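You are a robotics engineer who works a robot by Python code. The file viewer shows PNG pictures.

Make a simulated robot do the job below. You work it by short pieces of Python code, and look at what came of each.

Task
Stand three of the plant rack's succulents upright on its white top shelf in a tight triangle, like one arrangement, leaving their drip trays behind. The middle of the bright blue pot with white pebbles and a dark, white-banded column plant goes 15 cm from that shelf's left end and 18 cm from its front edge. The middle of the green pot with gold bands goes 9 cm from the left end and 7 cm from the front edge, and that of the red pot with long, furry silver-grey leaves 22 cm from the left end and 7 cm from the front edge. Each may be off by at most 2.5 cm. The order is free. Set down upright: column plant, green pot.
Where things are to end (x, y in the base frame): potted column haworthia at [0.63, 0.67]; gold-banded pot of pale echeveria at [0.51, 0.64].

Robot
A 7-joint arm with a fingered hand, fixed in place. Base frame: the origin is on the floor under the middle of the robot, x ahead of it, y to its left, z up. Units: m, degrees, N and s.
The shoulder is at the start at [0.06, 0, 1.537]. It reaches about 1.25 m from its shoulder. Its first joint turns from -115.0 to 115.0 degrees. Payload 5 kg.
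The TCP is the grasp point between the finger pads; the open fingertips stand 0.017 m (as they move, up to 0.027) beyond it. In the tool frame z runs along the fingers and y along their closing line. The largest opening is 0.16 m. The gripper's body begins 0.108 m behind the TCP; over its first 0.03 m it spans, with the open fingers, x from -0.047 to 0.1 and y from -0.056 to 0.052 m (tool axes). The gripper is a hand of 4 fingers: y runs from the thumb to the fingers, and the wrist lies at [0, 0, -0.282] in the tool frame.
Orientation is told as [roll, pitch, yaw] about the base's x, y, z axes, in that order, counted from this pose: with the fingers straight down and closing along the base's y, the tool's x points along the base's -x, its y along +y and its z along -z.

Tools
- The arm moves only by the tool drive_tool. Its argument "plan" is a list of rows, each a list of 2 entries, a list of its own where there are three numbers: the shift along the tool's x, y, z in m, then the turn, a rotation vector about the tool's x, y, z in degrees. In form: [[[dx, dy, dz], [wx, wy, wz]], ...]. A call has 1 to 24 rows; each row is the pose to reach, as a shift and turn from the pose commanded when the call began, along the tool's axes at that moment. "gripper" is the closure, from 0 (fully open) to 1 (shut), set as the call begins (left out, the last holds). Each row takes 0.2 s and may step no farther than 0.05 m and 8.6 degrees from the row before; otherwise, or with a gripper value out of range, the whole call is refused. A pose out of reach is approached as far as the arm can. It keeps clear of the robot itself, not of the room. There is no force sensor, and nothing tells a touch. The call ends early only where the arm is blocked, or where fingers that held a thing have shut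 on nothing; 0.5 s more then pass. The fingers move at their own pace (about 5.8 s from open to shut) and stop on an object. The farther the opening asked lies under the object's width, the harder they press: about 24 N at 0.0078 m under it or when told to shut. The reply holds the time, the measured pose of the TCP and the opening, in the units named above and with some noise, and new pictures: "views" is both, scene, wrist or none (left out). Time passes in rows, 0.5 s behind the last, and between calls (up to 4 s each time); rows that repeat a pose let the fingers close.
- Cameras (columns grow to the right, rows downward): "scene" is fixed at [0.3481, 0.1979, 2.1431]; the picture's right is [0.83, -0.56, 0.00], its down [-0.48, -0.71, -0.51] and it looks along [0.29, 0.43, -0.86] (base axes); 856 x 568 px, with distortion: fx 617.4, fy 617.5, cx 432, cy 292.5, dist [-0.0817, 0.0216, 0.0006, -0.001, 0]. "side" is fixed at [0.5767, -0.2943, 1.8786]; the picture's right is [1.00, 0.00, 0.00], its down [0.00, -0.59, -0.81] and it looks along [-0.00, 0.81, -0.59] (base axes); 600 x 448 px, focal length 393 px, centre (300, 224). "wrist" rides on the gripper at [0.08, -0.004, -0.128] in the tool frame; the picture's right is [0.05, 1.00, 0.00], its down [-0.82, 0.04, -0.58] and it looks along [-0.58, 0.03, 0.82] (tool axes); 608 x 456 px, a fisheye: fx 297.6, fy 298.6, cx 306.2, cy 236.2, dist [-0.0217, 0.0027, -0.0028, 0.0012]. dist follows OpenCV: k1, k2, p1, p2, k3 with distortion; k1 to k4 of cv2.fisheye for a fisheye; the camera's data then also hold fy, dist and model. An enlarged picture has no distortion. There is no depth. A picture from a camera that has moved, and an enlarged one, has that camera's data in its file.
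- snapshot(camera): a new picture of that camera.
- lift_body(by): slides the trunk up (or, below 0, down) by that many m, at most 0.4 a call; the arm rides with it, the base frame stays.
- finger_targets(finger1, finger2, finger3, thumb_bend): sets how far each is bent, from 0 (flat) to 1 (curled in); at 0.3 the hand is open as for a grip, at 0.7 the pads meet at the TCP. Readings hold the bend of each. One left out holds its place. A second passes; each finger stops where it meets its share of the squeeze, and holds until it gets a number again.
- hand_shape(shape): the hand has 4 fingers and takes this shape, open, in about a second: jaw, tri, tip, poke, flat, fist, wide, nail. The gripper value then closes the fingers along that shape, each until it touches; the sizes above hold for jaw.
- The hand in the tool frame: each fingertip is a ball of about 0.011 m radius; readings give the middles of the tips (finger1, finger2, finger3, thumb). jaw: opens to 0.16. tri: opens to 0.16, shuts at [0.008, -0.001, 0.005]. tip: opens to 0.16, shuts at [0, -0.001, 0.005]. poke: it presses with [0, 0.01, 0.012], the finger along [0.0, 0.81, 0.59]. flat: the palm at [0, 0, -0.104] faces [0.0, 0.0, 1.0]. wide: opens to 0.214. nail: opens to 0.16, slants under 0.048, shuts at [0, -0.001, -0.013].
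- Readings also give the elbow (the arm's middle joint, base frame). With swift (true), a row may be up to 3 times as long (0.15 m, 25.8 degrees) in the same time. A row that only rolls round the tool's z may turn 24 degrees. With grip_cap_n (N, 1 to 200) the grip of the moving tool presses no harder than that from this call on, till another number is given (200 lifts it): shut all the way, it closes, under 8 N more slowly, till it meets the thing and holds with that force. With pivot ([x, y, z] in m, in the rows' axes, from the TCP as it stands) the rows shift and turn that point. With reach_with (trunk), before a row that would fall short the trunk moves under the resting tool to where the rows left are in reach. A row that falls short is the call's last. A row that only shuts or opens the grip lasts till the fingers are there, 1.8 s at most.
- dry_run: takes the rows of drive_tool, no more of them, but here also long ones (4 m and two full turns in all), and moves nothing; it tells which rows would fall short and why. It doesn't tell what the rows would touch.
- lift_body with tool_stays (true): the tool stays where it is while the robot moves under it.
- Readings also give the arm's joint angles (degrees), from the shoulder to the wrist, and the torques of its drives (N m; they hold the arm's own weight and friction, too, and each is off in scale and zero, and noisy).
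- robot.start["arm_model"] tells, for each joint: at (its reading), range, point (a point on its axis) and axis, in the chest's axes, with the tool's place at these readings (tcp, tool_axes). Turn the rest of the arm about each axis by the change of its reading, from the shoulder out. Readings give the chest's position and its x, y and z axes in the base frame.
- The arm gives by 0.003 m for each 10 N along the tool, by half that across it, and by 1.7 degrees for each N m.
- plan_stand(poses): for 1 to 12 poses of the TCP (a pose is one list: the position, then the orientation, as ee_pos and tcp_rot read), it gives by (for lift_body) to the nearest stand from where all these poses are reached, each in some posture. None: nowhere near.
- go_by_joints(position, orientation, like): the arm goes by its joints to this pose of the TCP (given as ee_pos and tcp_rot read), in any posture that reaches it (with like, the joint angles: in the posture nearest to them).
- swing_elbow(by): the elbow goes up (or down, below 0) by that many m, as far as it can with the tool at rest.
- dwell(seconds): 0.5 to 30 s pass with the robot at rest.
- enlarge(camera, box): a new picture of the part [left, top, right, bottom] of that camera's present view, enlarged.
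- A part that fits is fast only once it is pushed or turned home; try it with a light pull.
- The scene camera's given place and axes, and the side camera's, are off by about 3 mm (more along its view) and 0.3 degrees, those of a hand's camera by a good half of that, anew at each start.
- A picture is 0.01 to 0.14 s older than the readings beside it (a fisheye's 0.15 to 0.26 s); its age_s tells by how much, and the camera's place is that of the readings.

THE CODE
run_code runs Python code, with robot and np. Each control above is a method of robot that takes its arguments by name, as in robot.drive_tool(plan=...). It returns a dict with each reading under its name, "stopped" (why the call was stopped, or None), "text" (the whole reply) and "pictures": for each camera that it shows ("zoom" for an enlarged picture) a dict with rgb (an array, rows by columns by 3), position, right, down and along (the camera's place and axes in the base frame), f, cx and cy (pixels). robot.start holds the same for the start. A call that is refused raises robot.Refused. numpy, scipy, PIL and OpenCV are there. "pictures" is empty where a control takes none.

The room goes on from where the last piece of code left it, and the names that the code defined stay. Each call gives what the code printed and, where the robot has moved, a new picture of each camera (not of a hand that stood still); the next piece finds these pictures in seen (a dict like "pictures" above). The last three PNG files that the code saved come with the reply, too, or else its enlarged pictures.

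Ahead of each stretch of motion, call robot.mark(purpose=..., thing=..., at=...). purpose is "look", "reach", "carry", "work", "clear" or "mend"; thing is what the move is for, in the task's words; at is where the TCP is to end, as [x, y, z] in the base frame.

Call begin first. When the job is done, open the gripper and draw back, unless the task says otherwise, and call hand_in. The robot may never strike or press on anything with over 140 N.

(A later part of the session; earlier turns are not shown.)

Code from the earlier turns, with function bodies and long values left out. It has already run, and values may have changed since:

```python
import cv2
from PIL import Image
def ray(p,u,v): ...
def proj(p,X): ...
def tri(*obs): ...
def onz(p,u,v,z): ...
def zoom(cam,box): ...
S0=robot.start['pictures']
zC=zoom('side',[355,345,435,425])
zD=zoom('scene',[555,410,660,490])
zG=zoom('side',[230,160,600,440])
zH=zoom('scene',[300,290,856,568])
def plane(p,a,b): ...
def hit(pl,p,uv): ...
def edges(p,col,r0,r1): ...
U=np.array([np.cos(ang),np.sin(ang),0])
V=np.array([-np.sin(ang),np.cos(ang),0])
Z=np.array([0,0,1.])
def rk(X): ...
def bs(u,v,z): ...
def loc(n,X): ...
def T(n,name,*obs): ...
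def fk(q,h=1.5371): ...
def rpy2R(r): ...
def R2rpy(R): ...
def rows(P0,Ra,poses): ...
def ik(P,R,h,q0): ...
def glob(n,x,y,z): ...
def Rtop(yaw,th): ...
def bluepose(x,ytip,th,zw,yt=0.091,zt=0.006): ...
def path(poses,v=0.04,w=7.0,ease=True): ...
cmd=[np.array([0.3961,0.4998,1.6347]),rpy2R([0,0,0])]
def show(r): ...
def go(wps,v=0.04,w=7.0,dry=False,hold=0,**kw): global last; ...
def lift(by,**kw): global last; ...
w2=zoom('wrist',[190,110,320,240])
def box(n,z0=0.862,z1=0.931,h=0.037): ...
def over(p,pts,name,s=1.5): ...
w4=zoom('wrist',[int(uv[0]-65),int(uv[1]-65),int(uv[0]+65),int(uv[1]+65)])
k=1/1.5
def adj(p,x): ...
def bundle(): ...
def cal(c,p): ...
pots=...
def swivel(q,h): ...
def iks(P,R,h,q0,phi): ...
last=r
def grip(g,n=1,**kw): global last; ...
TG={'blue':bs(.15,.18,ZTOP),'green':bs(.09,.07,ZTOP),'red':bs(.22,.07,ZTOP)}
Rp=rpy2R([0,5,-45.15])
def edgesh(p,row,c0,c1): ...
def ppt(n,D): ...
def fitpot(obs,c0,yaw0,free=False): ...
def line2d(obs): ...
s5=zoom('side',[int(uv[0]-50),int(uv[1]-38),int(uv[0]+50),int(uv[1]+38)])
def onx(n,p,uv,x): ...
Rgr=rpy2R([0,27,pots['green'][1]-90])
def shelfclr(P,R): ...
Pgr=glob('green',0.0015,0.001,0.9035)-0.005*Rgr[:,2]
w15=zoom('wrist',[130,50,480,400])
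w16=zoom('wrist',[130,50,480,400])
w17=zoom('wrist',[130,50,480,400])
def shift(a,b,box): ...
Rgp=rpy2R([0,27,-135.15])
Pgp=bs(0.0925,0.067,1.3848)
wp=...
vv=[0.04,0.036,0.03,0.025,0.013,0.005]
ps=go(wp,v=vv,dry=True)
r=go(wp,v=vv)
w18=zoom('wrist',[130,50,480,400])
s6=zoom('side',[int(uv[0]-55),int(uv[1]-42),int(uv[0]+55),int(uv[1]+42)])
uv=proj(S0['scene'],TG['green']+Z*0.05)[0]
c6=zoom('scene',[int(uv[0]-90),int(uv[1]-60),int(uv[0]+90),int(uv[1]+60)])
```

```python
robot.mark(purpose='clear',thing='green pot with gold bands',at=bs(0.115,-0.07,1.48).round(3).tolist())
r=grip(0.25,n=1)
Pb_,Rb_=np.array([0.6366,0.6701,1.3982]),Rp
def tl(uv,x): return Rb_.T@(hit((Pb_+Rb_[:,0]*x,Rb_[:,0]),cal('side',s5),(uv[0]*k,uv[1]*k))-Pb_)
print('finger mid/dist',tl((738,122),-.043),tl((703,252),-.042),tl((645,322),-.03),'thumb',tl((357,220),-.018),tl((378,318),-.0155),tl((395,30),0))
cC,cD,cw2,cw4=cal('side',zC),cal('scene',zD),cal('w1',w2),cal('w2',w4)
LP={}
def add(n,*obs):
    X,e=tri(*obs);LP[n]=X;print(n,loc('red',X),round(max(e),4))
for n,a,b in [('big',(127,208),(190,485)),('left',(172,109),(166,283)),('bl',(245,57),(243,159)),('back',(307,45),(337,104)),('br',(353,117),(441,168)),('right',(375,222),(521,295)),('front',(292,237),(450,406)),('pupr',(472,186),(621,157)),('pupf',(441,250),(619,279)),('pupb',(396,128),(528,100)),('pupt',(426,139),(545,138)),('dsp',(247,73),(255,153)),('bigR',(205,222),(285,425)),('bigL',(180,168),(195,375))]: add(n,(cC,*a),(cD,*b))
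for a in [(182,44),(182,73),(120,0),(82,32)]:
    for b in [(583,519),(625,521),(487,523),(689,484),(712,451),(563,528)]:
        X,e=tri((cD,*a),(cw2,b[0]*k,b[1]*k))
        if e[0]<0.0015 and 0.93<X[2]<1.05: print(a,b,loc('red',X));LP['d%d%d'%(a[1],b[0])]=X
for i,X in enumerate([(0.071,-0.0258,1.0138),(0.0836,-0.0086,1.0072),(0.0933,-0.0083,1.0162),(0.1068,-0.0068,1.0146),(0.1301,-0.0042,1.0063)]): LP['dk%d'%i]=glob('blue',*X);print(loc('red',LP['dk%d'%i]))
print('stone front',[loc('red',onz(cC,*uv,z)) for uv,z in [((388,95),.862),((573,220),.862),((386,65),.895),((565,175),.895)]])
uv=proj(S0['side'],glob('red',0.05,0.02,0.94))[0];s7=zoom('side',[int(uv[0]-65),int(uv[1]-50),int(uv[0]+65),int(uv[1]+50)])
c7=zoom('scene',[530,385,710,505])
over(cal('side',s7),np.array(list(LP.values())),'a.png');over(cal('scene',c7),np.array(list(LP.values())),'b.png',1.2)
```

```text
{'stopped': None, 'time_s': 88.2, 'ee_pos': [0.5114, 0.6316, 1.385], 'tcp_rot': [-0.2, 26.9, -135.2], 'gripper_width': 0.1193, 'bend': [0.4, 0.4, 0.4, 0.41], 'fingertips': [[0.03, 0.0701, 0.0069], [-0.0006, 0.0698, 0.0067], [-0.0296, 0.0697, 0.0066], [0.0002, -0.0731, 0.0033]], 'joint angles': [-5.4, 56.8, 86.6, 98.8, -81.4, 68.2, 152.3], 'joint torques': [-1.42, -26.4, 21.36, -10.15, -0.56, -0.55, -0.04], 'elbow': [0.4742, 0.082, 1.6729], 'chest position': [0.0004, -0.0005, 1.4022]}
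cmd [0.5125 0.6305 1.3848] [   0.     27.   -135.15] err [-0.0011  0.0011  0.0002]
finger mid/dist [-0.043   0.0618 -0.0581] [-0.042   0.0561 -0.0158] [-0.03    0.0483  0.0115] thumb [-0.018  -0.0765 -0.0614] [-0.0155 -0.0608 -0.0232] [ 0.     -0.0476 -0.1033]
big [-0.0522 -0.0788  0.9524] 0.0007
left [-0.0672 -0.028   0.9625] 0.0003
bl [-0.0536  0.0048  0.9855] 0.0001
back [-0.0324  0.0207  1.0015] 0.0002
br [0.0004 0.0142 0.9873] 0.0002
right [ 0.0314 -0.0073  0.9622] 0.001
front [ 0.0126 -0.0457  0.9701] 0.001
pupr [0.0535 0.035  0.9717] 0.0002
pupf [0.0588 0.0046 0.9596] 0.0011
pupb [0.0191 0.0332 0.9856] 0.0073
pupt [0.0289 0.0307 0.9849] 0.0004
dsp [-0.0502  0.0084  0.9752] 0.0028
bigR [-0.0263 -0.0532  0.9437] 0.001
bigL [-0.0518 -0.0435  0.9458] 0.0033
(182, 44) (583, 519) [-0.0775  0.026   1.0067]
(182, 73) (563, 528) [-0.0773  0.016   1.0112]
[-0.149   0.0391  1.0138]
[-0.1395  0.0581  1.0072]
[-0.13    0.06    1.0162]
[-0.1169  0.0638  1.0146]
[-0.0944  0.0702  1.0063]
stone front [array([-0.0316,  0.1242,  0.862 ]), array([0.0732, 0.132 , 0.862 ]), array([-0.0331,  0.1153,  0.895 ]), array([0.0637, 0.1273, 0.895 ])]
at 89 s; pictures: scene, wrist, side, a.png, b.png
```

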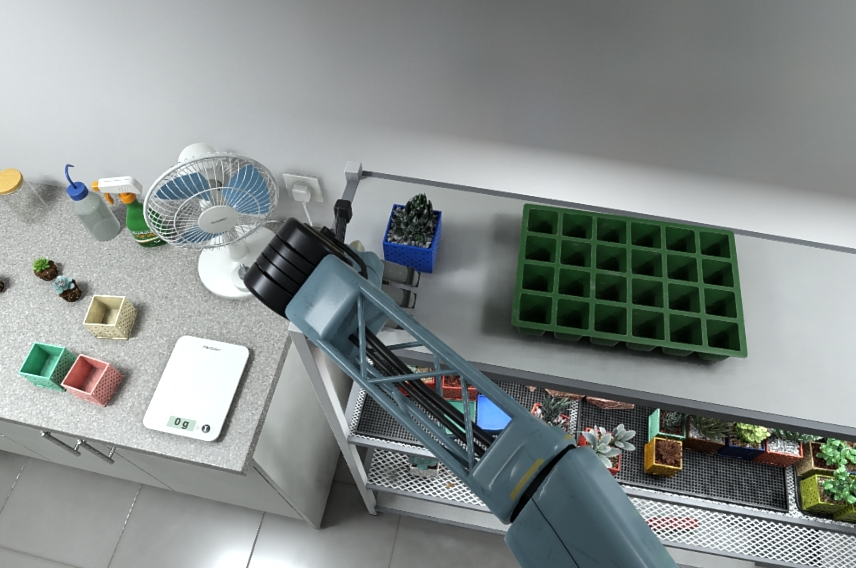

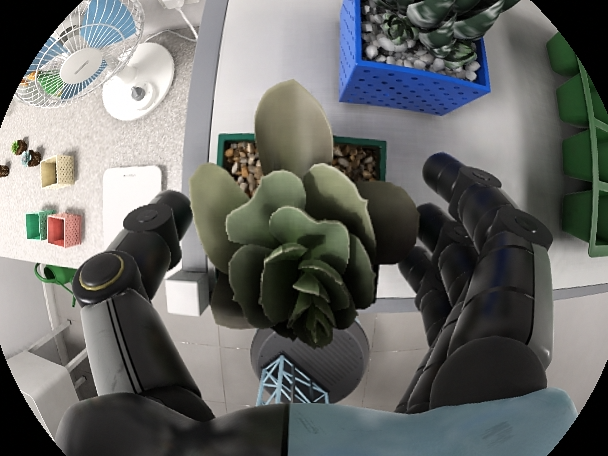

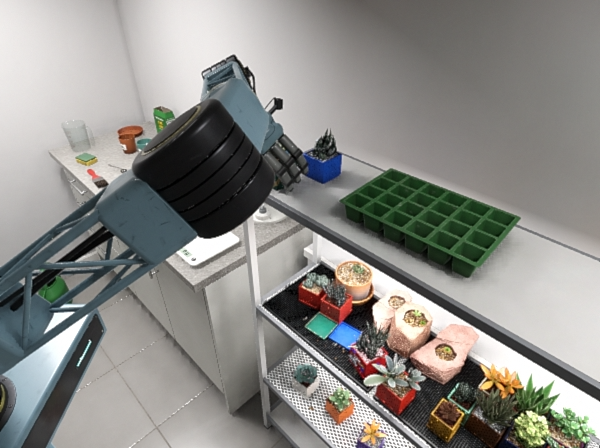

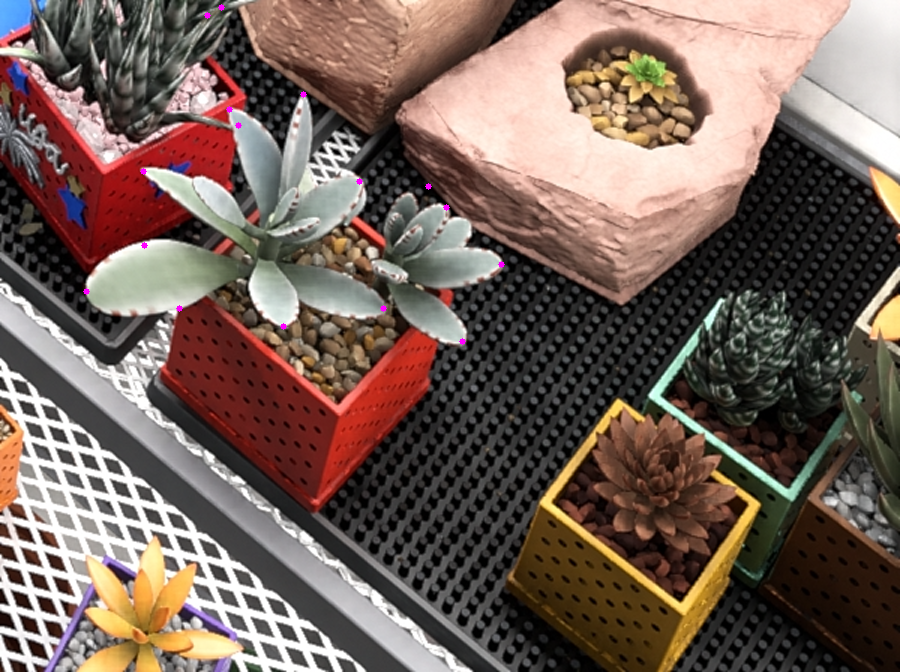

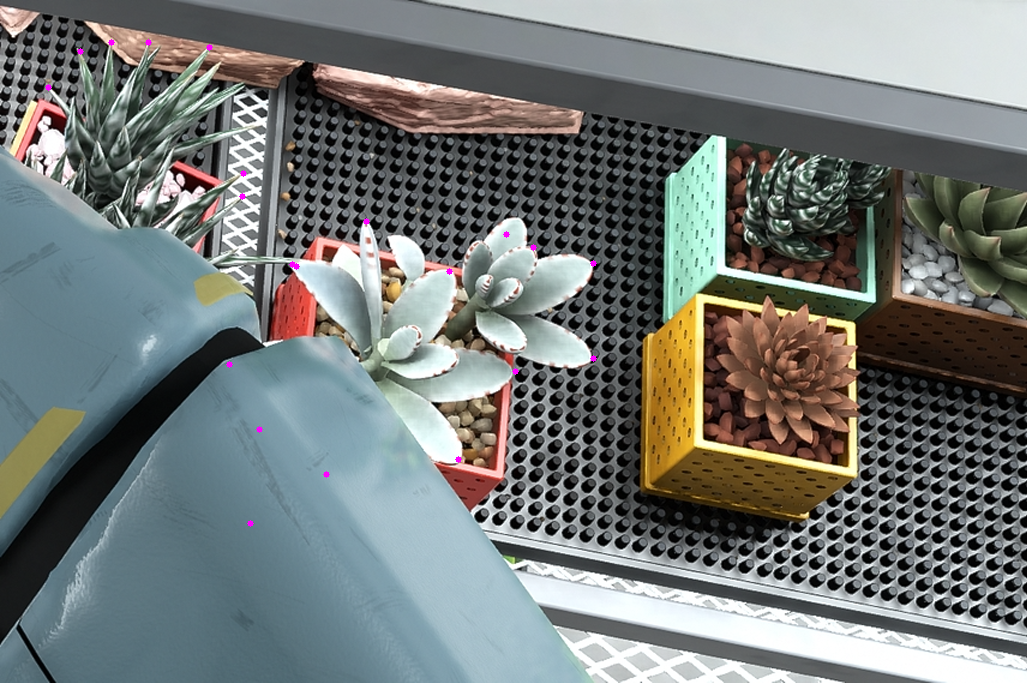

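```python
add('pupb',(cal('side',s7),462*k,218*k),(cal('scene',c7),519/1.2,218/1.2))
add('mint',(cal('side',s7),760*k,295*k),(cal('scene',c7),825/1.2,170/1.2))
yr=pots['red'][1]
Rr=rpy2R([-4,25,yr]);Pr=glob('red',0.002,0.002,0.909)-0.005*Rr[:,2]
wp1=[(bs(0.093,0.022,1.435),Rgp),(bs(0.115,-0.075,1.455),rpy2R([2,27,-128]))]
robot.mark(purpose='clear',thing='green pot with gold bands',at=wp1[-1][0].round(3).tolist())
r=go(wp1,v=[0.022,0.035])
assert r['stopped'] is None and np.linalg.norm(np.array(r['ee_pos'])-cmd[0])<0.005
robot.mark(purpose='reach',thing='red pot with furry silver-grey leaves',at=Pr.round(3).tolist())
wp2=[(bs(0.23,-0.14,1.40),rpy2R([10,27,-104])),(bs(0.39,-0.145,1.27),rpy2R([20,26,-73])),(bs(0.53,-0.105,1.12),rpy2R([26,25,-53])),(glob('red',0.035,-0.08,1.015),rpy2R([26,25,yr]))]
vv=[0.042,0.044,0.044,0.034]
ps=go(wp2,v=vv,w=7.5,dry=True)
cl=[round(shelfclr(*p),3) for p in ps];print(np.array(cl))
q=np.array(last['joint angles'])
for P,R in ps[1::3]+[ps[-1],(Pr,Rr),(bs(0.224,0.068,1.39),rpy2R([-4,25,-45.15]))]:
    q,e=iks(P,R,1.402,q,-62);_,_,pts,ax=fk(q,1.402);print(q.round(0),round(e,2),rk(P),'wr',rk(pts[5]),'el',rk(pts[3]),pts[3],np.degrees(np.arcsin(-ax[4][2])).round(1))
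assert min(cl)>0.03
r=go(wp2,v=vv,w=7.5,gripper=0.1);print(r['text']);print(swivel(r['joint angles'],r['chest position'][2]))
W7=robot.snapshot(camera='wrist')['pictures']['wrist']
uv=proj(W7,glob('red',0,0.01,0.94))[0]
w19=zoom('wrist',[int(uv[0]-125),int(uv[1]-125),int(uv[0]+125),int(uv[1]+125)]);over(cal('wrist',w19),np.r_[box('red',0.869,0.931),np.array(list(LP.values()))],'a.png')
```

```text
pupb [0.0293 0.0502 0.9589] 0.0006
mint [0.1284 0.0826 0.9875] 0.0005
7 rows; max step 0.03895494253730112 2.9128804222864244
{'stopped': None, 'time_s': 90.6, 'ee_pos': [0.429, 0.5164, 1.4544], 'tcp_rot': [2.2, 27.2, -127.7], 'gripper_width': 0.1196, 'bend': [0.4, 0.4, 0.4, 0.41], 'fingertips': [[0.03, 0.0701, 0.0069], [-0.0006, 0.0698, 0.0067], [-0.0296, 0.0697, 0.0066], [0.0002, -0.0731, 0.0033]], 'joint angles': [11.1, 50.4, 103.1, 115.2, -73.8, 70.5, 150.5], 'joint torques': [-1.94, -18.79, 18.81, -12.64, -0.67, -0.44, -0.1], 'elbow': [0.4389, -0.0308, 1.7305], 'chest position': [0.0005, -0.0006, 1.4024]}
cmd [0.4277 0.5144 1.455 ] [   2.   27. -128.] err [ 0.0013  0.002  -0.0006]
19 rows; max step 0.04456242799190087 6.085584221149622
every row is in reach
fingertips at the last pose, as now bent (base frame): [[0.832, 0.276, 1.05], [0.85, 0.256, 1.037], [0.869, 0.236, 1.025], [0.738, 0.186, 0.983]]
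[0.121 0.115 0.108 0.1   0.089 0.076 0.066 0.061 0.058 0.068 0.067 0.071
 0.084 0.102 0.122 0.131 0.144 0.158 0.16 ]
[ 21.  52. 107. 122. -73.  67. 140.] 0.0 [ 0.1638 -0.1084  1.4358] wr [ 0.1764 -0.2385  1.6853] el [ 0.5544 -0.5033  1.7206] [ 0.434  -0.0992  1.7206] 7.9
[ 38.  54. 105. 131. -74.  55. 114.] 0.0 [ 0.2582 -0.1476  1.3807] wr [ 0.2869 -0.282   1.6266] el [ 0.6084 -0.6055  1.7054] [ 0.3996 -0.2095  1.7054] 13.0
[ 46.  58.  93. 132. -77.  41.  82.] 0.0 [ 0.358  -0.149   1.2996] wr [ 0.4083 -0.2879  1.5395] el [ 0.6425 -0.665   1.6703] [ 0.3815 -0.2757  1.6703] 18.9
[ 48.  64.  79. 125. -72.  33.  49.] 0.0 [ 0.4512 -0.136   1.2109] wr [ 0.5226 -0.2759  1.4448] el [ 0.6735 -0.6787  1.6155] [ 0.3936 -0.3073  1.6155] 23.3
[ 45.  71.  68. 112. -61.  31.  17.] 0.0 [ 0.5292 -0.1058  1.1212] wr [ 0.6182 -0.2428  1.3507] el [ 0.6976 -0.6535  1.5486] [ 0.4285 -0.3067  1.5486] 26.4
[ 37.  78.  63.  98. -51.  33.  -2.] 0.0 [ 0.5723 -0.0547  1.0475] wr [ 0.6715 -0.185   1.2767] el [ 0.7032 -0.5952  1.4886] [ 0.4737 -0.2695  1.4886] 28.3
[ 33.  81.  61.  91. -47.  34.  -7.] 0.0 [ 0.5846 -0.0237  1.015 ] wr [ 0.6873 -0.1507  1.2445] el [ 0.6986 -0.56    1.4602] [ 0.4954 -0.2414  1.4602] 28.9
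[  3.  95.  59.  42. -44.  76. -17.] 0.0 [0.5565 0.0597 0.9135] wr [0.6759 0.0753 1.1682] el [ 0.5648 -0.3401  1.3393] [0.557  0.0085 1.3393] 23.7
[ -2.  60.  76.  71. -33.  82.  20.] 0.0 [0.224 0.068 1.39 ] wr [0.3427 0.0877 1.6447] el [ 0.4918 -0.3504  1.639 ] [0.4983 0.053  1.639 ] 2.2
19 rows; max step 0.04456242799190087 6.085584221149622
{'stopped': None, 'time_s': 95.4, 'ee_pos': [0.7944, 0.2181, 1.0151], 'tcp_rot': [26.1, 25.0, -46.9], 'gripper_width': 0.1431, 'bend': [0.34, 0.34, 0.34, 0.34], 'fingertips': [[0.0294, 0.0821, 0.0058], [0.0003, 0.0831, 0.0062], [-0.0299, 0.0829, 0.0069], [0.0003, -0.0847, 0.004]], 'joint angles': [40.0, 103.8, 86.4, 90.7, -82.3, 57.5, 7.4], 'joint torques': [-1.43, -30.23, 24.73, 3.76, 0.6, -1.47, -0.06], 'elbow': [0.4586, -0.2789, 1.2831], 'chest position': [-0.0001, -0.0002, 1.403]}
cmd [0.7953 0.2176 1.015 ] [ 26.   25.  -47.1] err [-0.0009  0.0005  0.0001]
time_s: 95.4
ee_pos: [0.7944, 0.2181, 1.0151]
tcp_rot: [26.1, 25.0, -46.9]
gripper_width: 0.1431
shape: jaw
bend: [0.34, 0.34, 0.34, 0.34]
fingertips: [[0.0294, 0.0821, 0.0058], [0.0003, 0.0831, 0.0062], [-0.0299, 0.0829, 0.0069], [0.0003, -0.0847, 0.004]]
joint angles: [40.0, 103.8, 86.4, 90.7, -82.3, 57.5, 7.4]
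joint torques: [-1.43, -30.23, 24.73, 3.76, 0.6, -1.47, -0.06]
elbow: [0.4586, -0.2789, 1.2831]
joints allow a turn about the tool's z of: [260.0, -80.0]
trunk travel left (down, up): [-0.758, 0.232]
chest position: [-0.0001, -0.0002, 1.403]
chest axes: [[1.0, -0.0001, -0.0001], [0.0001, 1.0, 0.0], [0.0001, 0.0, 1.0]]
-97.01848356736272
at 96 s; pictures: scene, wrist, side, a.png
```

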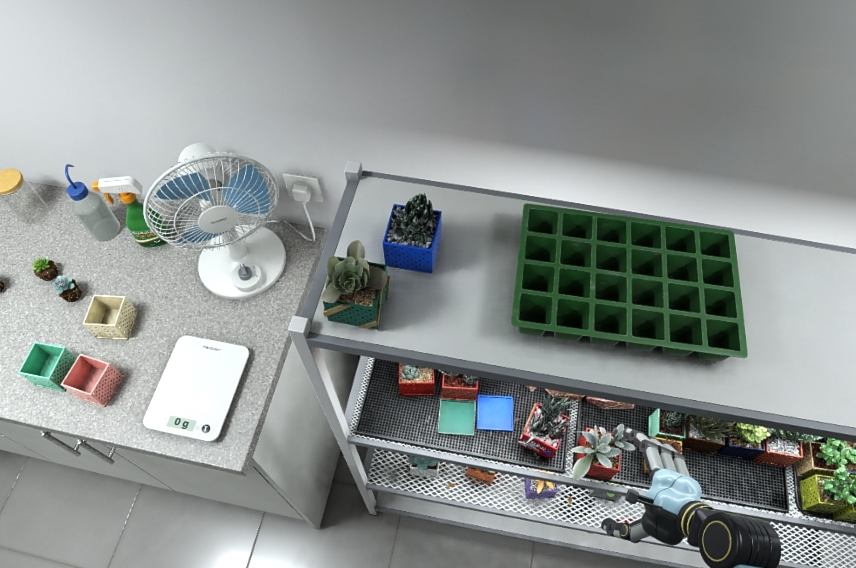

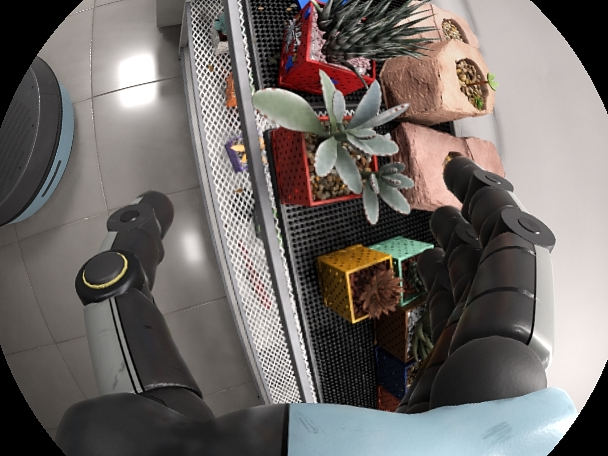

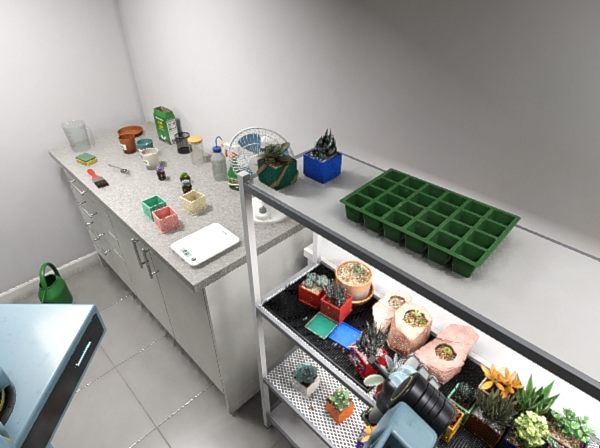

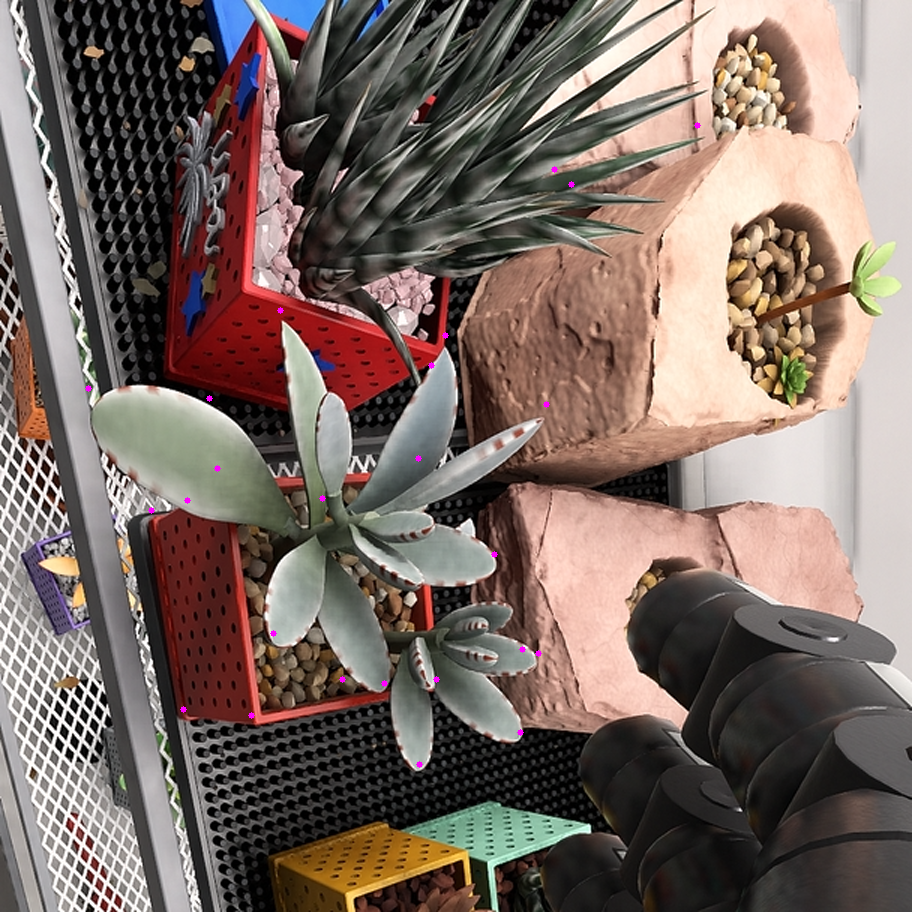

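```python
pots['red']=(glob('red',0.001,0.0005,0),yr)
Rr=rpy2R([-6,25,yr]);Pr=glob('red',0.001,0.0015,0.9085)-0.005*Rr[:,2]
def caps(w):
    t=(w-0.07)/0.073;C=[]
    f=np.array([(0.0445,.006),(0.054,-.018),(0.06,-.058),(.045,-.108)])*(1-t)+t*np.array([(.083,.006),(.085,-.02),(.075,-.062),(.045,-.108)])
    h=np.array([(-.049,.004),(-.061,-.022),(-.076,-.061),(-.045,-.108)])*(1-t)+t*np.array([(-.085,.004),(-.088,-.025),(-.088,-.068),(-.045,-.108)])
    for x in(.03,0,-.03): C+=[(np.r_[x,a],np.r_[x,b],.0125) for a,b in zip(f,f[1:])]
    C+=[(np.r_[0,a],np.r_[0,b],.016) for a,b in zip(h,h[1:])]
    C+=[(np.r_[x,-.035,-.124],np.r_[x,.035,-.124],.02) for x in(-.03,0,.03)]+[(np.r_[-.055,0,-.125],np.r_[.092,0,-.125],.018)]
    return C
def clr(P,R,w,pts):
    best=(9,None)
    for n,X in pts.items():
        x=R.T@(X-P)
        for a,b,rr in caps(w):
            t=np.clip((x-a)@(b-a)/((b-a)@(b-a)),0,1);d=np.linalg.norm(x-a-t*(b-a))-rr
            if d<best[0]: best=(round(d,4),n)
    return best
wp=[(glob('red',0.027,-0.02,0.985),rpy2R([20,25,yr])),(glob('red',0.016,0.001,0.945),rpy2R([7,25,yr])),(Pr,Rr)]
vv=[0.022,0.016,0.012]
ps=go(wp,v=vv,w=4,dry=True)
cl=[clr(P,R,0.143,LP) for P,R in ps];print(cl, clr(Pr,Rr,0.07,LP))
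assert min(c[0] for c in cl)>0.005
r=go(wp,v=vv,w=4);print(swivel(r['joint angles'],r['chest position'][2]))
w20=zoom('wrist',[130,50,480,400]);over(cal('wrist',w20),np.r_[box('red',0.869,0.931),np.array(r['ee_pos'])+np.array(r['fingertips'])@rpy2R(r['tcp_rot']).T],'a.png')
```

```text
11 rows; max step 0.02399206054605802 4.169869443603032
every row is in reach
fingertips at the last pose, as now bent (base frame): [[0.871, 0.377, 0.913], [0.89, 0.357, 0.9], [0.909, 0.337, 0.887], [0.773, 0.238, 0.917]]
[(np.float64(0.0476), 'pupt'), (np.float64(0.0328), 'pupt'), (np.float64(0.0253), 'pupr'), (np.float64(0.0221), 'pupr'), (np.float64(0.0221), 'pupb'), (np.float64(0.0184), 'pupb'), (np.float64(0.0213), 'pupb'), (np.float64(0.0224), 'pupb'), (np.float64(0.0218), 'pupb'), (np.float64(0.0205), 'pupb'), (np.float64(0.0181), 'pupb')] (np.float64(0.0054), 'pupb')
11 rows; max step 0.02399206054605802 4.169869443603032
{'stopped': None, 'time_s': 102.9, 'ee_pos': [0.834, 0.2954, 0.9126], 'tcp_rot': [-6.0, 25.2, -47.1], 'gripper_width': 0.1431, 'bend': [0.34, 0.34, 0.34, 0.34], 'fingertips': [[0.0294, 0.0821, 0.0058], [0.0003, 0.0831, 0.0062], [-0.0299, 0.0829, 0.0069], [0.0003, -0.0847, 0.004]], 'joint angles': [4.0, 103.7, 84.6, 37.7, -70.5, 86.5, -13.0], 'joint torques': [-1.69, -39.12, 14.66, 0.97, 0.7, 0.41, -0.08], 'elbow': [0.5476, 0.0097, 1.2816], 'chest position': [-0.0001, -0.0, 1.4028]}
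cmd [0.8347 0.2964 0.913 ] [ -6.   25.  -47.1] err [-0.0007 -0.001  -0.0004]
-89.24907760880824
at 103 s; pictures: scene, wrist, side, a.png
```

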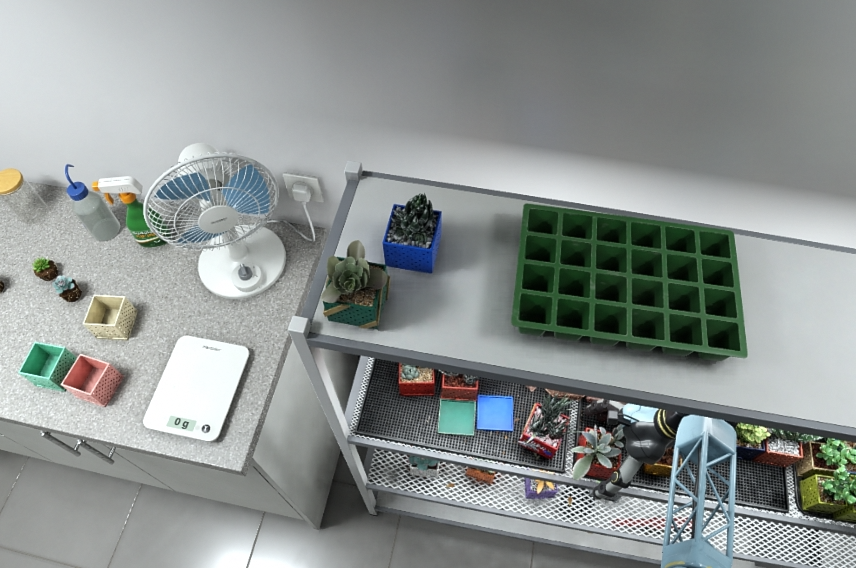

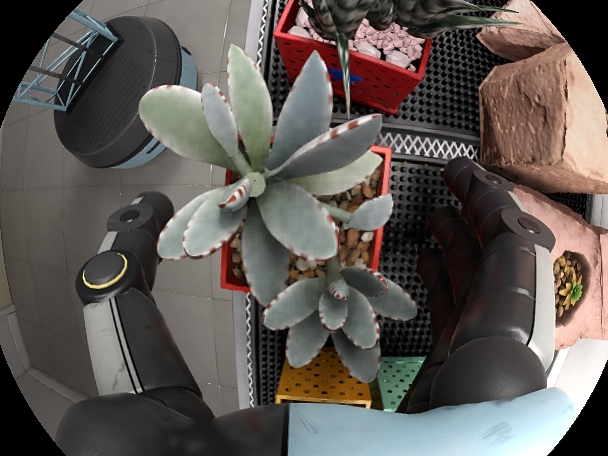

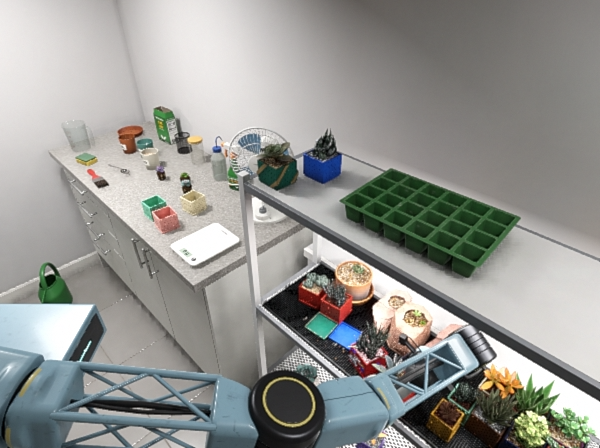

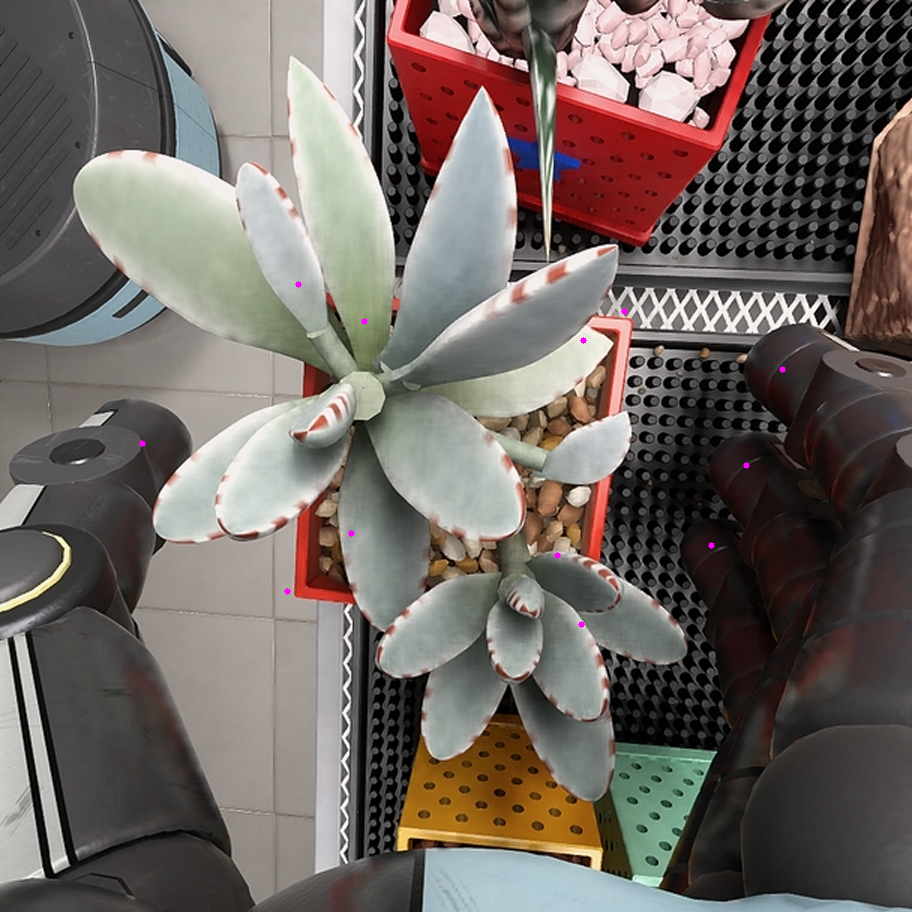

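```python
Pr2=Pr+(glob('red',0.001,0.003,0)-pots['red'][0])
pl=rows(cmd[0],cmd[1],[(Pr,Rr)]+[(Pr2,Rr)]*6)
r=robot.drive_tool(plan=pl,gripper=1.0,grip_cap_n=15);cmd[0]=Pr2;last=r;show(r)
w21=zoom('wrist',[130,50,480,400])
Image.fromarray(np.hstack([w20['rgb'],w21['rgb']])).save('a.png')
c8=zoom('scene',[530,385,710,505]);Image.fromarray(c8['rgb']).save('b.png')
```

```text
{'stopped': None, 'time_s': 112.3, 'ee_pos': [0.8375, 0.298, 0.9134], 'tcp_rot': [-6.0, 25.0, -47.1], 'gripper_width': 0.0707, 'bend': [0.53, 0.53, 0.52, 0.52], 'fingertips': [[0.0304, 0.0457, 0.0063], [-0.0001, 0.0451, 0.0057], [-0.03, 0.0461, 0.0053], [-0.0001, -0.0487, 0.0033]], 'joint angles': [3.3, 103.6, 84.6, 36.4, -70.3, 86.6, -13.6], 'joint torques': [-1.61, -40.26, 15.76, 0.47, 0.92, 0.38, -0.04], 'elbow': [0.5479, 0.0141, 1.2822], 'chest position': [0.0001, 0.0001, 1.4027]}
cmd [0.8376 0.2978 0.913 ] [ -6.   25.  -47.1] err [-0.0001  0.0002  0.0004]
at 113 s; pictures: scene, wrist, side, a.png, b.png
```

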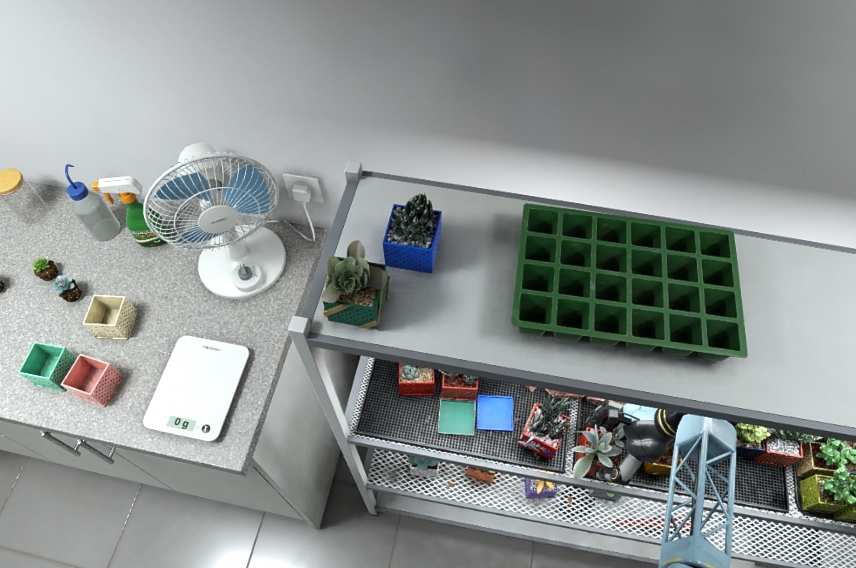

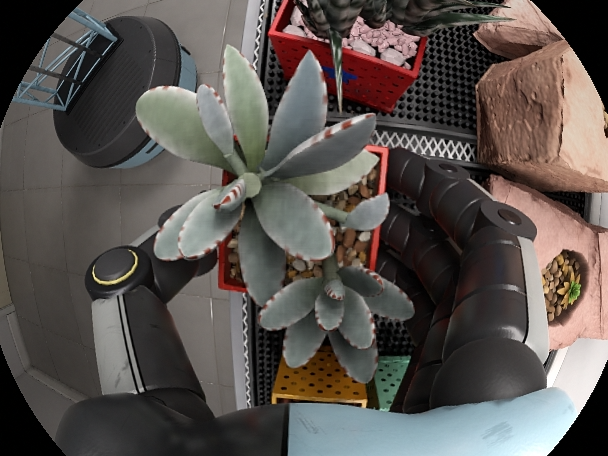

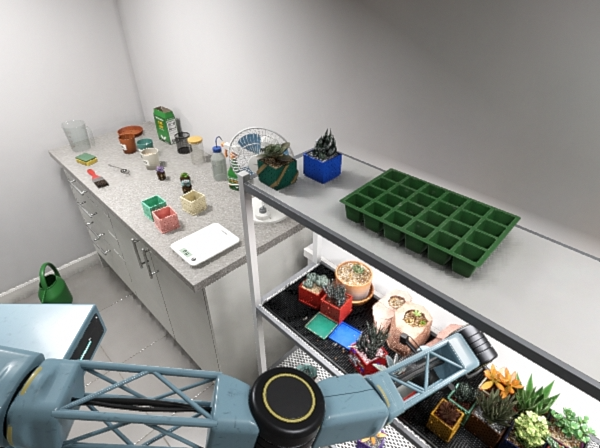

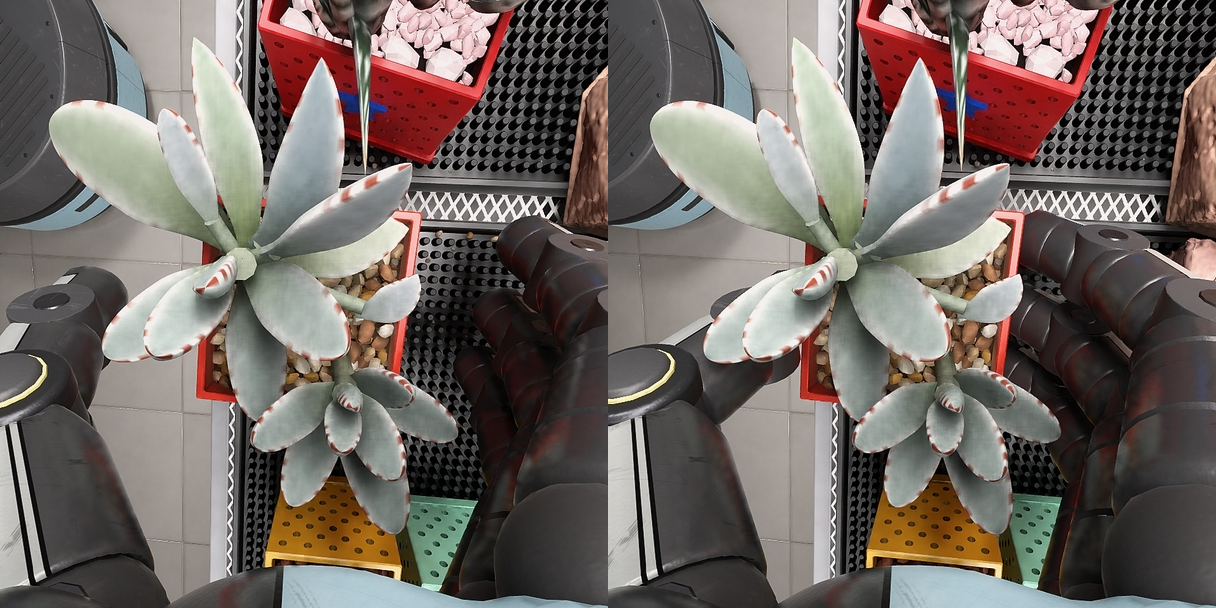

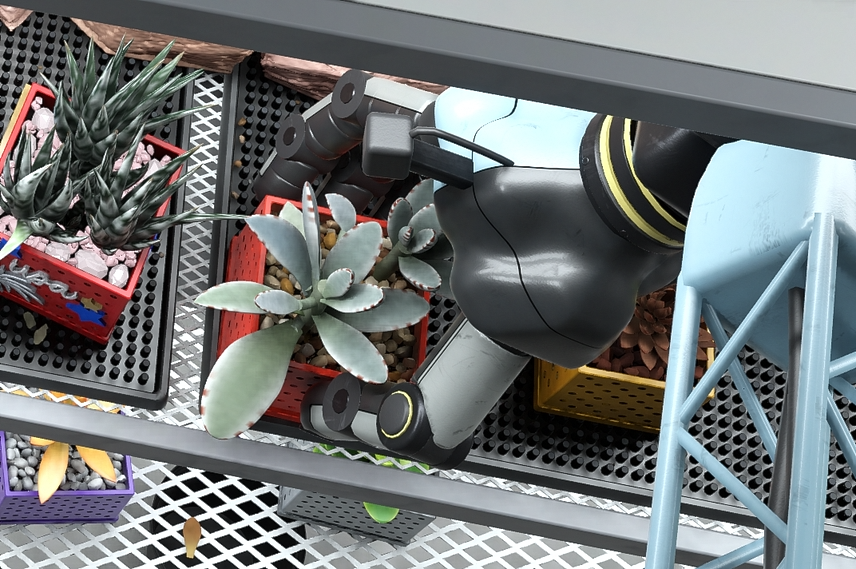

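```python
print('seed tray corner',rk(tri((cal('side',zG),183,64),(cal('scene',zH),314,158))[0]))
print('blue now');fitpot([(n,cal('wrist',w18),u,v) for n,u,v in [('FLt',379,87),('FRt',608,98),('FLb',351,150),('FRb',503,158)]]+[(n,cal('side',s6),u,v) for n,u,v in [('FLt',440,154),('FRt',548,202),('FLb',440,262),('FRf',545,317)]]+[(n,cal('scene',c6),u,v) for n,u,v in [('FLt',555,63),('FRt',790,101),('FRb',789,206)]],TG['blue']+Z*.068,-45)
robot.mark(purpose='carry',thing='red pot with furry silver-grey leaves',at=bs(0.226,0.071,1.39).round(3).tolist())
Rrp=rpy2R([-6,25,-45.15])
wp=[(Pr2+Z*0.011+U*0.001,Rr),(Pr2+Z*0.022+U*0.007-V*0.012,Rr),(Pr2+Z*0.035+U*0.008-V*0.085,Rr),(bs(0.53,-0.115,1.01),Rr),(bs(0.44,-0.14,1.16),rpy2R([-6,25,-46])),(bs(0.34,-0.13,1.33),Rrp)]
vv=[0.007,0.012,0.025,0.036,0.042,0.042]
ps=go(wp,v=vv,dry=True)
print(np.array([np.r_[rk(P+R@[0,0,-.282]),shelfclr(P,R)] for P,R in ps]))
r=go(wp,v=vv);print(swivel(r['joint angles'],r['chest position'][2]))
w22=zoom('wrist',[130,50,480,400])
print(shift(w21,w22,(30,90,150,220)),shift(w21,w22,(385,205,420,260)),shift(w21,w22,(188,350,240,405)),shift(w21,w22,(260,380,420,500)))
Image.fromarray(np.hstack([w21['rgb'],w22['rgb']])).save('a.png')
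```

```text
seed tray corner [0.3163 0.052  1.3931]
blue now
rim centre [0.6324 0.6704 1.4069] rack [0.1488 0.1801 1.4069] rpy [  0.9596   0.4517 -44.6939] dims [0.0372 0.0375 0.0625 0.0343 0.0675] res 4.6
20 rows; max step 0.04319035275569701 0.3247063810822823
every row is in reach
fingertips at the last pose, as now bent (base frame): [[0.556, 0.371, 1.333], [0.575, 0.351, 1.32], [0.595, 0.333, 1.308], [0.513, 0.283, 1.331]]
[[ 0.6774  0.0885  1.1704  0.2192]
 [ 0.678   0.0883  1.1771  0.2125]
 [ 0.6808  0.0833  1.1847  0.2049]
 [ 0.6854  0.0718  1.1909  0.1988]
 [ 0.6879  0.0506  1.1945  0.1951]
 [ 0.6875  0.0234  1.198   0.1916]
 [ 0.6839 -0.0026  1.204   0.1859]
 [ 0.6766 -0.0321  1.2174  0.177 ]
 [ 0.6659 -0.0626  1.2371  0.1683]
 [ 0.6521 -0.0866  1.2601  0.1608]
 [ 0.6352 -0.1     1.2865  0.1499]
 [ 0.6148 -0.1071  1.3196  0.136 ]
 [ 0.5927 -0.1103  1.3564  0.1201]
 [ 0.5708 -0.1116  1.3937  0.0926]
 [ 0.5506 -0.1128  1.4286  0.075 ]
 [ 0.5304 -0.1128  1.463   0.063 ]
 [ 0.5099 -0.1113  1.4975  0.0391]
 [ 0.4893 -0.1082  1.5321  0.0325]
 [ 0.4687 -0.1035  1.5668  0.0282]
 [ 0.4585 -0.1005  1.5842  0.0262]]
20 rows; max step 0.04319035275569701 0.3247063810822823
{'stopped': None, 'time_s': 118.2, 'ee_pos': [0.5467, 0.3163, 1.3308], 'tcp_rot': [-5.9, 24.9, -45.1], 'gripper_width': 0.0706, 'bend': [0.52, 0.53, 0.52, 0.52], 'fingertips': [[0.0304, 0.0457, 0.0063], [-0.0001, 0.0451, 0.0057], [-0.03, 0.0461, 0.0053], [-0.0001, -0.0487, 0.0033]], 'joint angles': [26.7, 79.1, 101.5, 102.7, -52.7, 89.6, 33.5], 'joint torques': [-1.02, -27.55, 25.72, -4.72, 1.02, -0.7, -0.07], 'elbow': [0.5134, -0.1802, 1.5053], 'chest position': [0.0, 0.0001, 1.4026]}
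cmd [0.5474 0.3161 1.33  ] [ -6.    25.   -45.15] err [-0.0007  0.0002  0.0008]
-89.23568908752678
(1, 0, 0.32) (0, 0, 0.44) (0, 0, 0.7) (1, 0, 0.61)
at 118 s; pictures: scene, wrist, side, a.png
```

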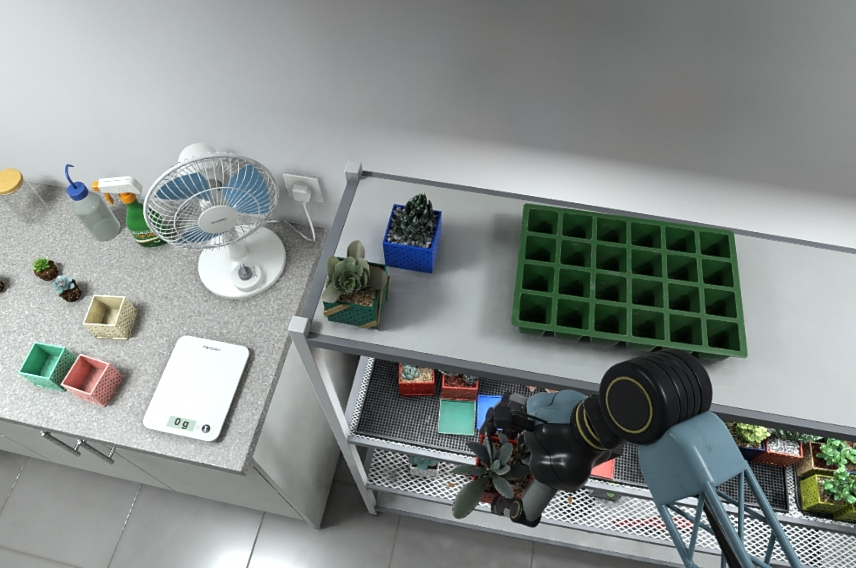

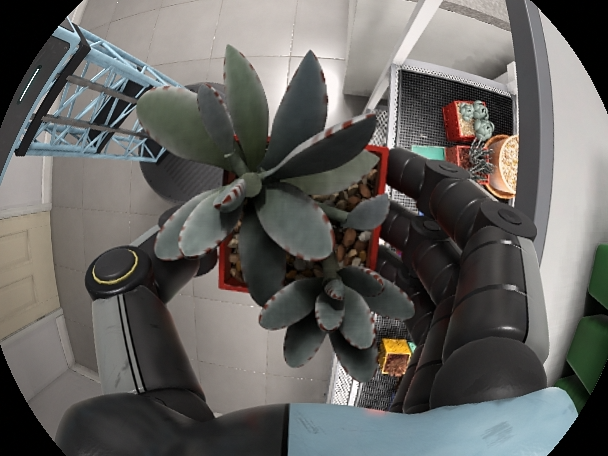

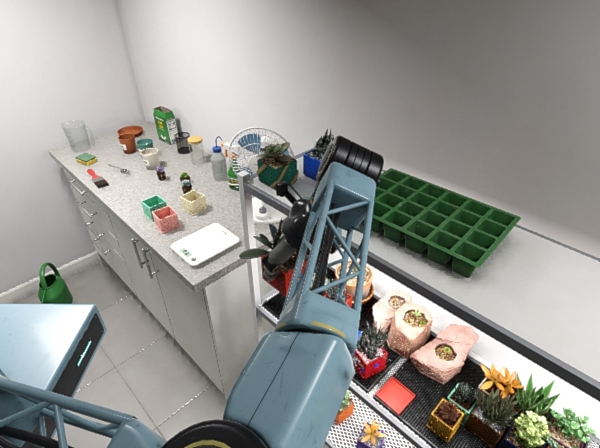

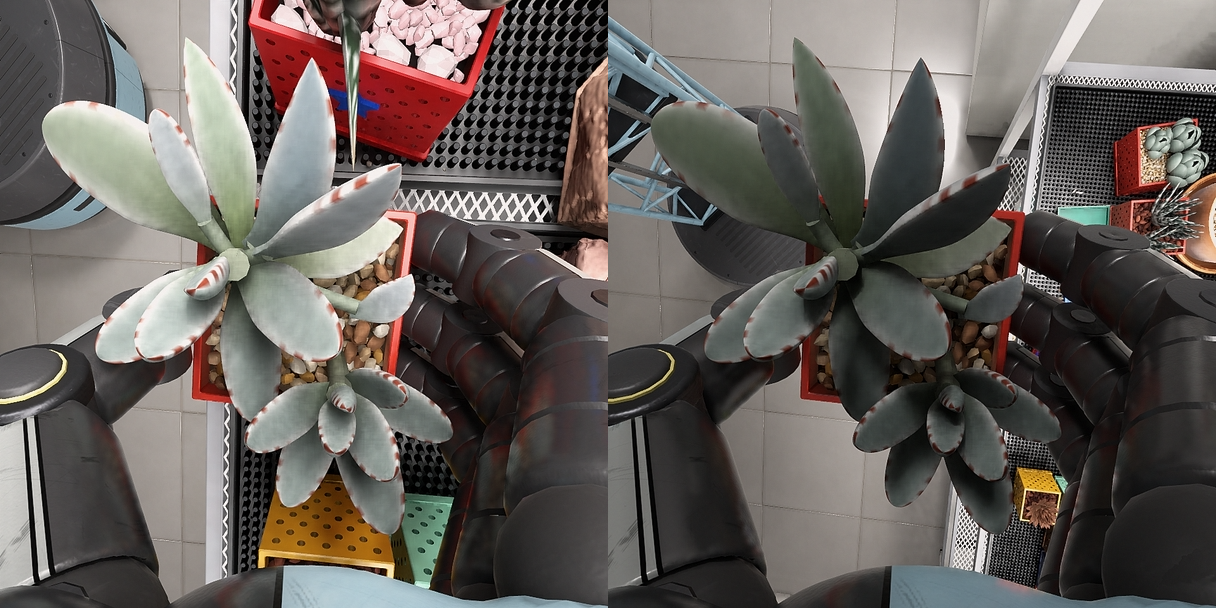

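```python
Prp=bs(0.227,0.072,1.3898)
wp=[(bs(0.275,-0.10,1.412),Rrp),(bs(0.238,-0.03,1.428),Rrp),(bs(0.228,0.057,1.416),Rrp),(Prp+Z*0.011,Rrp),(Prp,Rrp)]
vv=[0.034,0.03,0.025,0.013,0.005]
ps=go(wp,v=vv,dry=True)
print(np.array([np.r_[rk(P),shelfclr(P,R)] for P,R in ps]))
r=go(wp,v=vv);print(swivel(r['joint angles'],r['chest position'][2]))
w23=zoom('wrist',[130,50,480,400])
print(shift(w22,w23,(30,90,150,220)),shift(w22,w23,(385,205,420,260)),shift(w22,w23,(188,350,240,405)),shift(w22,w23,(260,380,420,500)))
uv=proj(S0['side'],TG['red']+Z*0.05)[0];s8=zoom('side',[int(uv[0]-60),int(uv[1]-45),int(uv[0]+60),int(uv[1]+45)])
uv=proj(S0['scene'],TG['red']+Z*0.05)[0];c9=zoom('scene',[int(uv[0]-130),int(uv[1]-100),int(uv[0]+110),int(uv[1]+60)])
```

```text
15 rows; max step 0.03680879782176374 7.951386703658794e-16
every row is in reach
fingertips at the last pose, as now bent (base frame): [[0.62, 0.594, 1.393], [0.639, 0.574, 1.38], [0.658, 0.555, 1.367], [0.577, 0.505, 1.391]]
[[ 0.329  -0.1291  1.3468  0.0338]
 [ 0.3084 -0.1233  1.3768  0.0456]
 [ 0.2898 -0.1127  1.3998  0.0389]
 [ 0.273  -0.0979  1.4131  0.0364]
 [ 0.2577 -0.0753  1.4212  0.0384]
 [ 0.245  -0.0481  1.4267  0.0439]
 [ 0.2359 -0.0233  1.4279  0.0451]
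 [ 0.231   0.003   1.4262  0.0433]
 [ 0.229   0.0293  1.4227  0.0399]
 [ 0.2283  0.0505  1.4182  0.0354]
 [ 0.2275  0.0637  1.4118  0.029 ]
 [ 0.227   0.0717  1.4021  0.0193]
 [ 0.227   0.072   1.396   0.0131]
 [ 0.227   0.072   1.3913  0.0085]
 [ 0.227   0.072   1.3898  0.007 ]]
15 rows; max step 0.03680879782176374 7.951386703658794e-16
{'stopped': None, 'time_s': 125.9, 'ee_pos': [0.6108, 0.5399, 1.3909], 'tcp_rot': [-5.8, 25.0, -45.0], 'gripper_width': 0.0706, 'bend': [0.52, 0.53, 0.52, 0.52], 'fingertips': [[0.0304, 0.0457, 0.0063], [-0.0001, 0.0451, 0.0057], [-0.03, 0.0461, 0.0053], [-0.0001, -0.0487, 0.0033]], 'joint angles': [-2.2, 74.7, 96.9, 68.1, -53.2, 94.9, 29.8], 'joint torques': [-0.16, -34.11, 22.65, -4.07, 0.79, -0.3, -0.04], 'elbow': [0.5387, 0.0587, 1.5421], 'chest position': [0.0002, -0.0003, 1.4044]}
cmd [0.6109 0.5386 1.3898] [ -6.    25.   -45.15] err [-0.0001  0.0013  0.0011]
-87.36346670261152
(3, 3, 0.22) (0, 0, 0.48) (0, 0, 0.84) (0, 0, 0.48)
at 127 s; pictures: scene, wrist, side, 125_zoom.png, 126_zoom.png, 127_zoom.png
```

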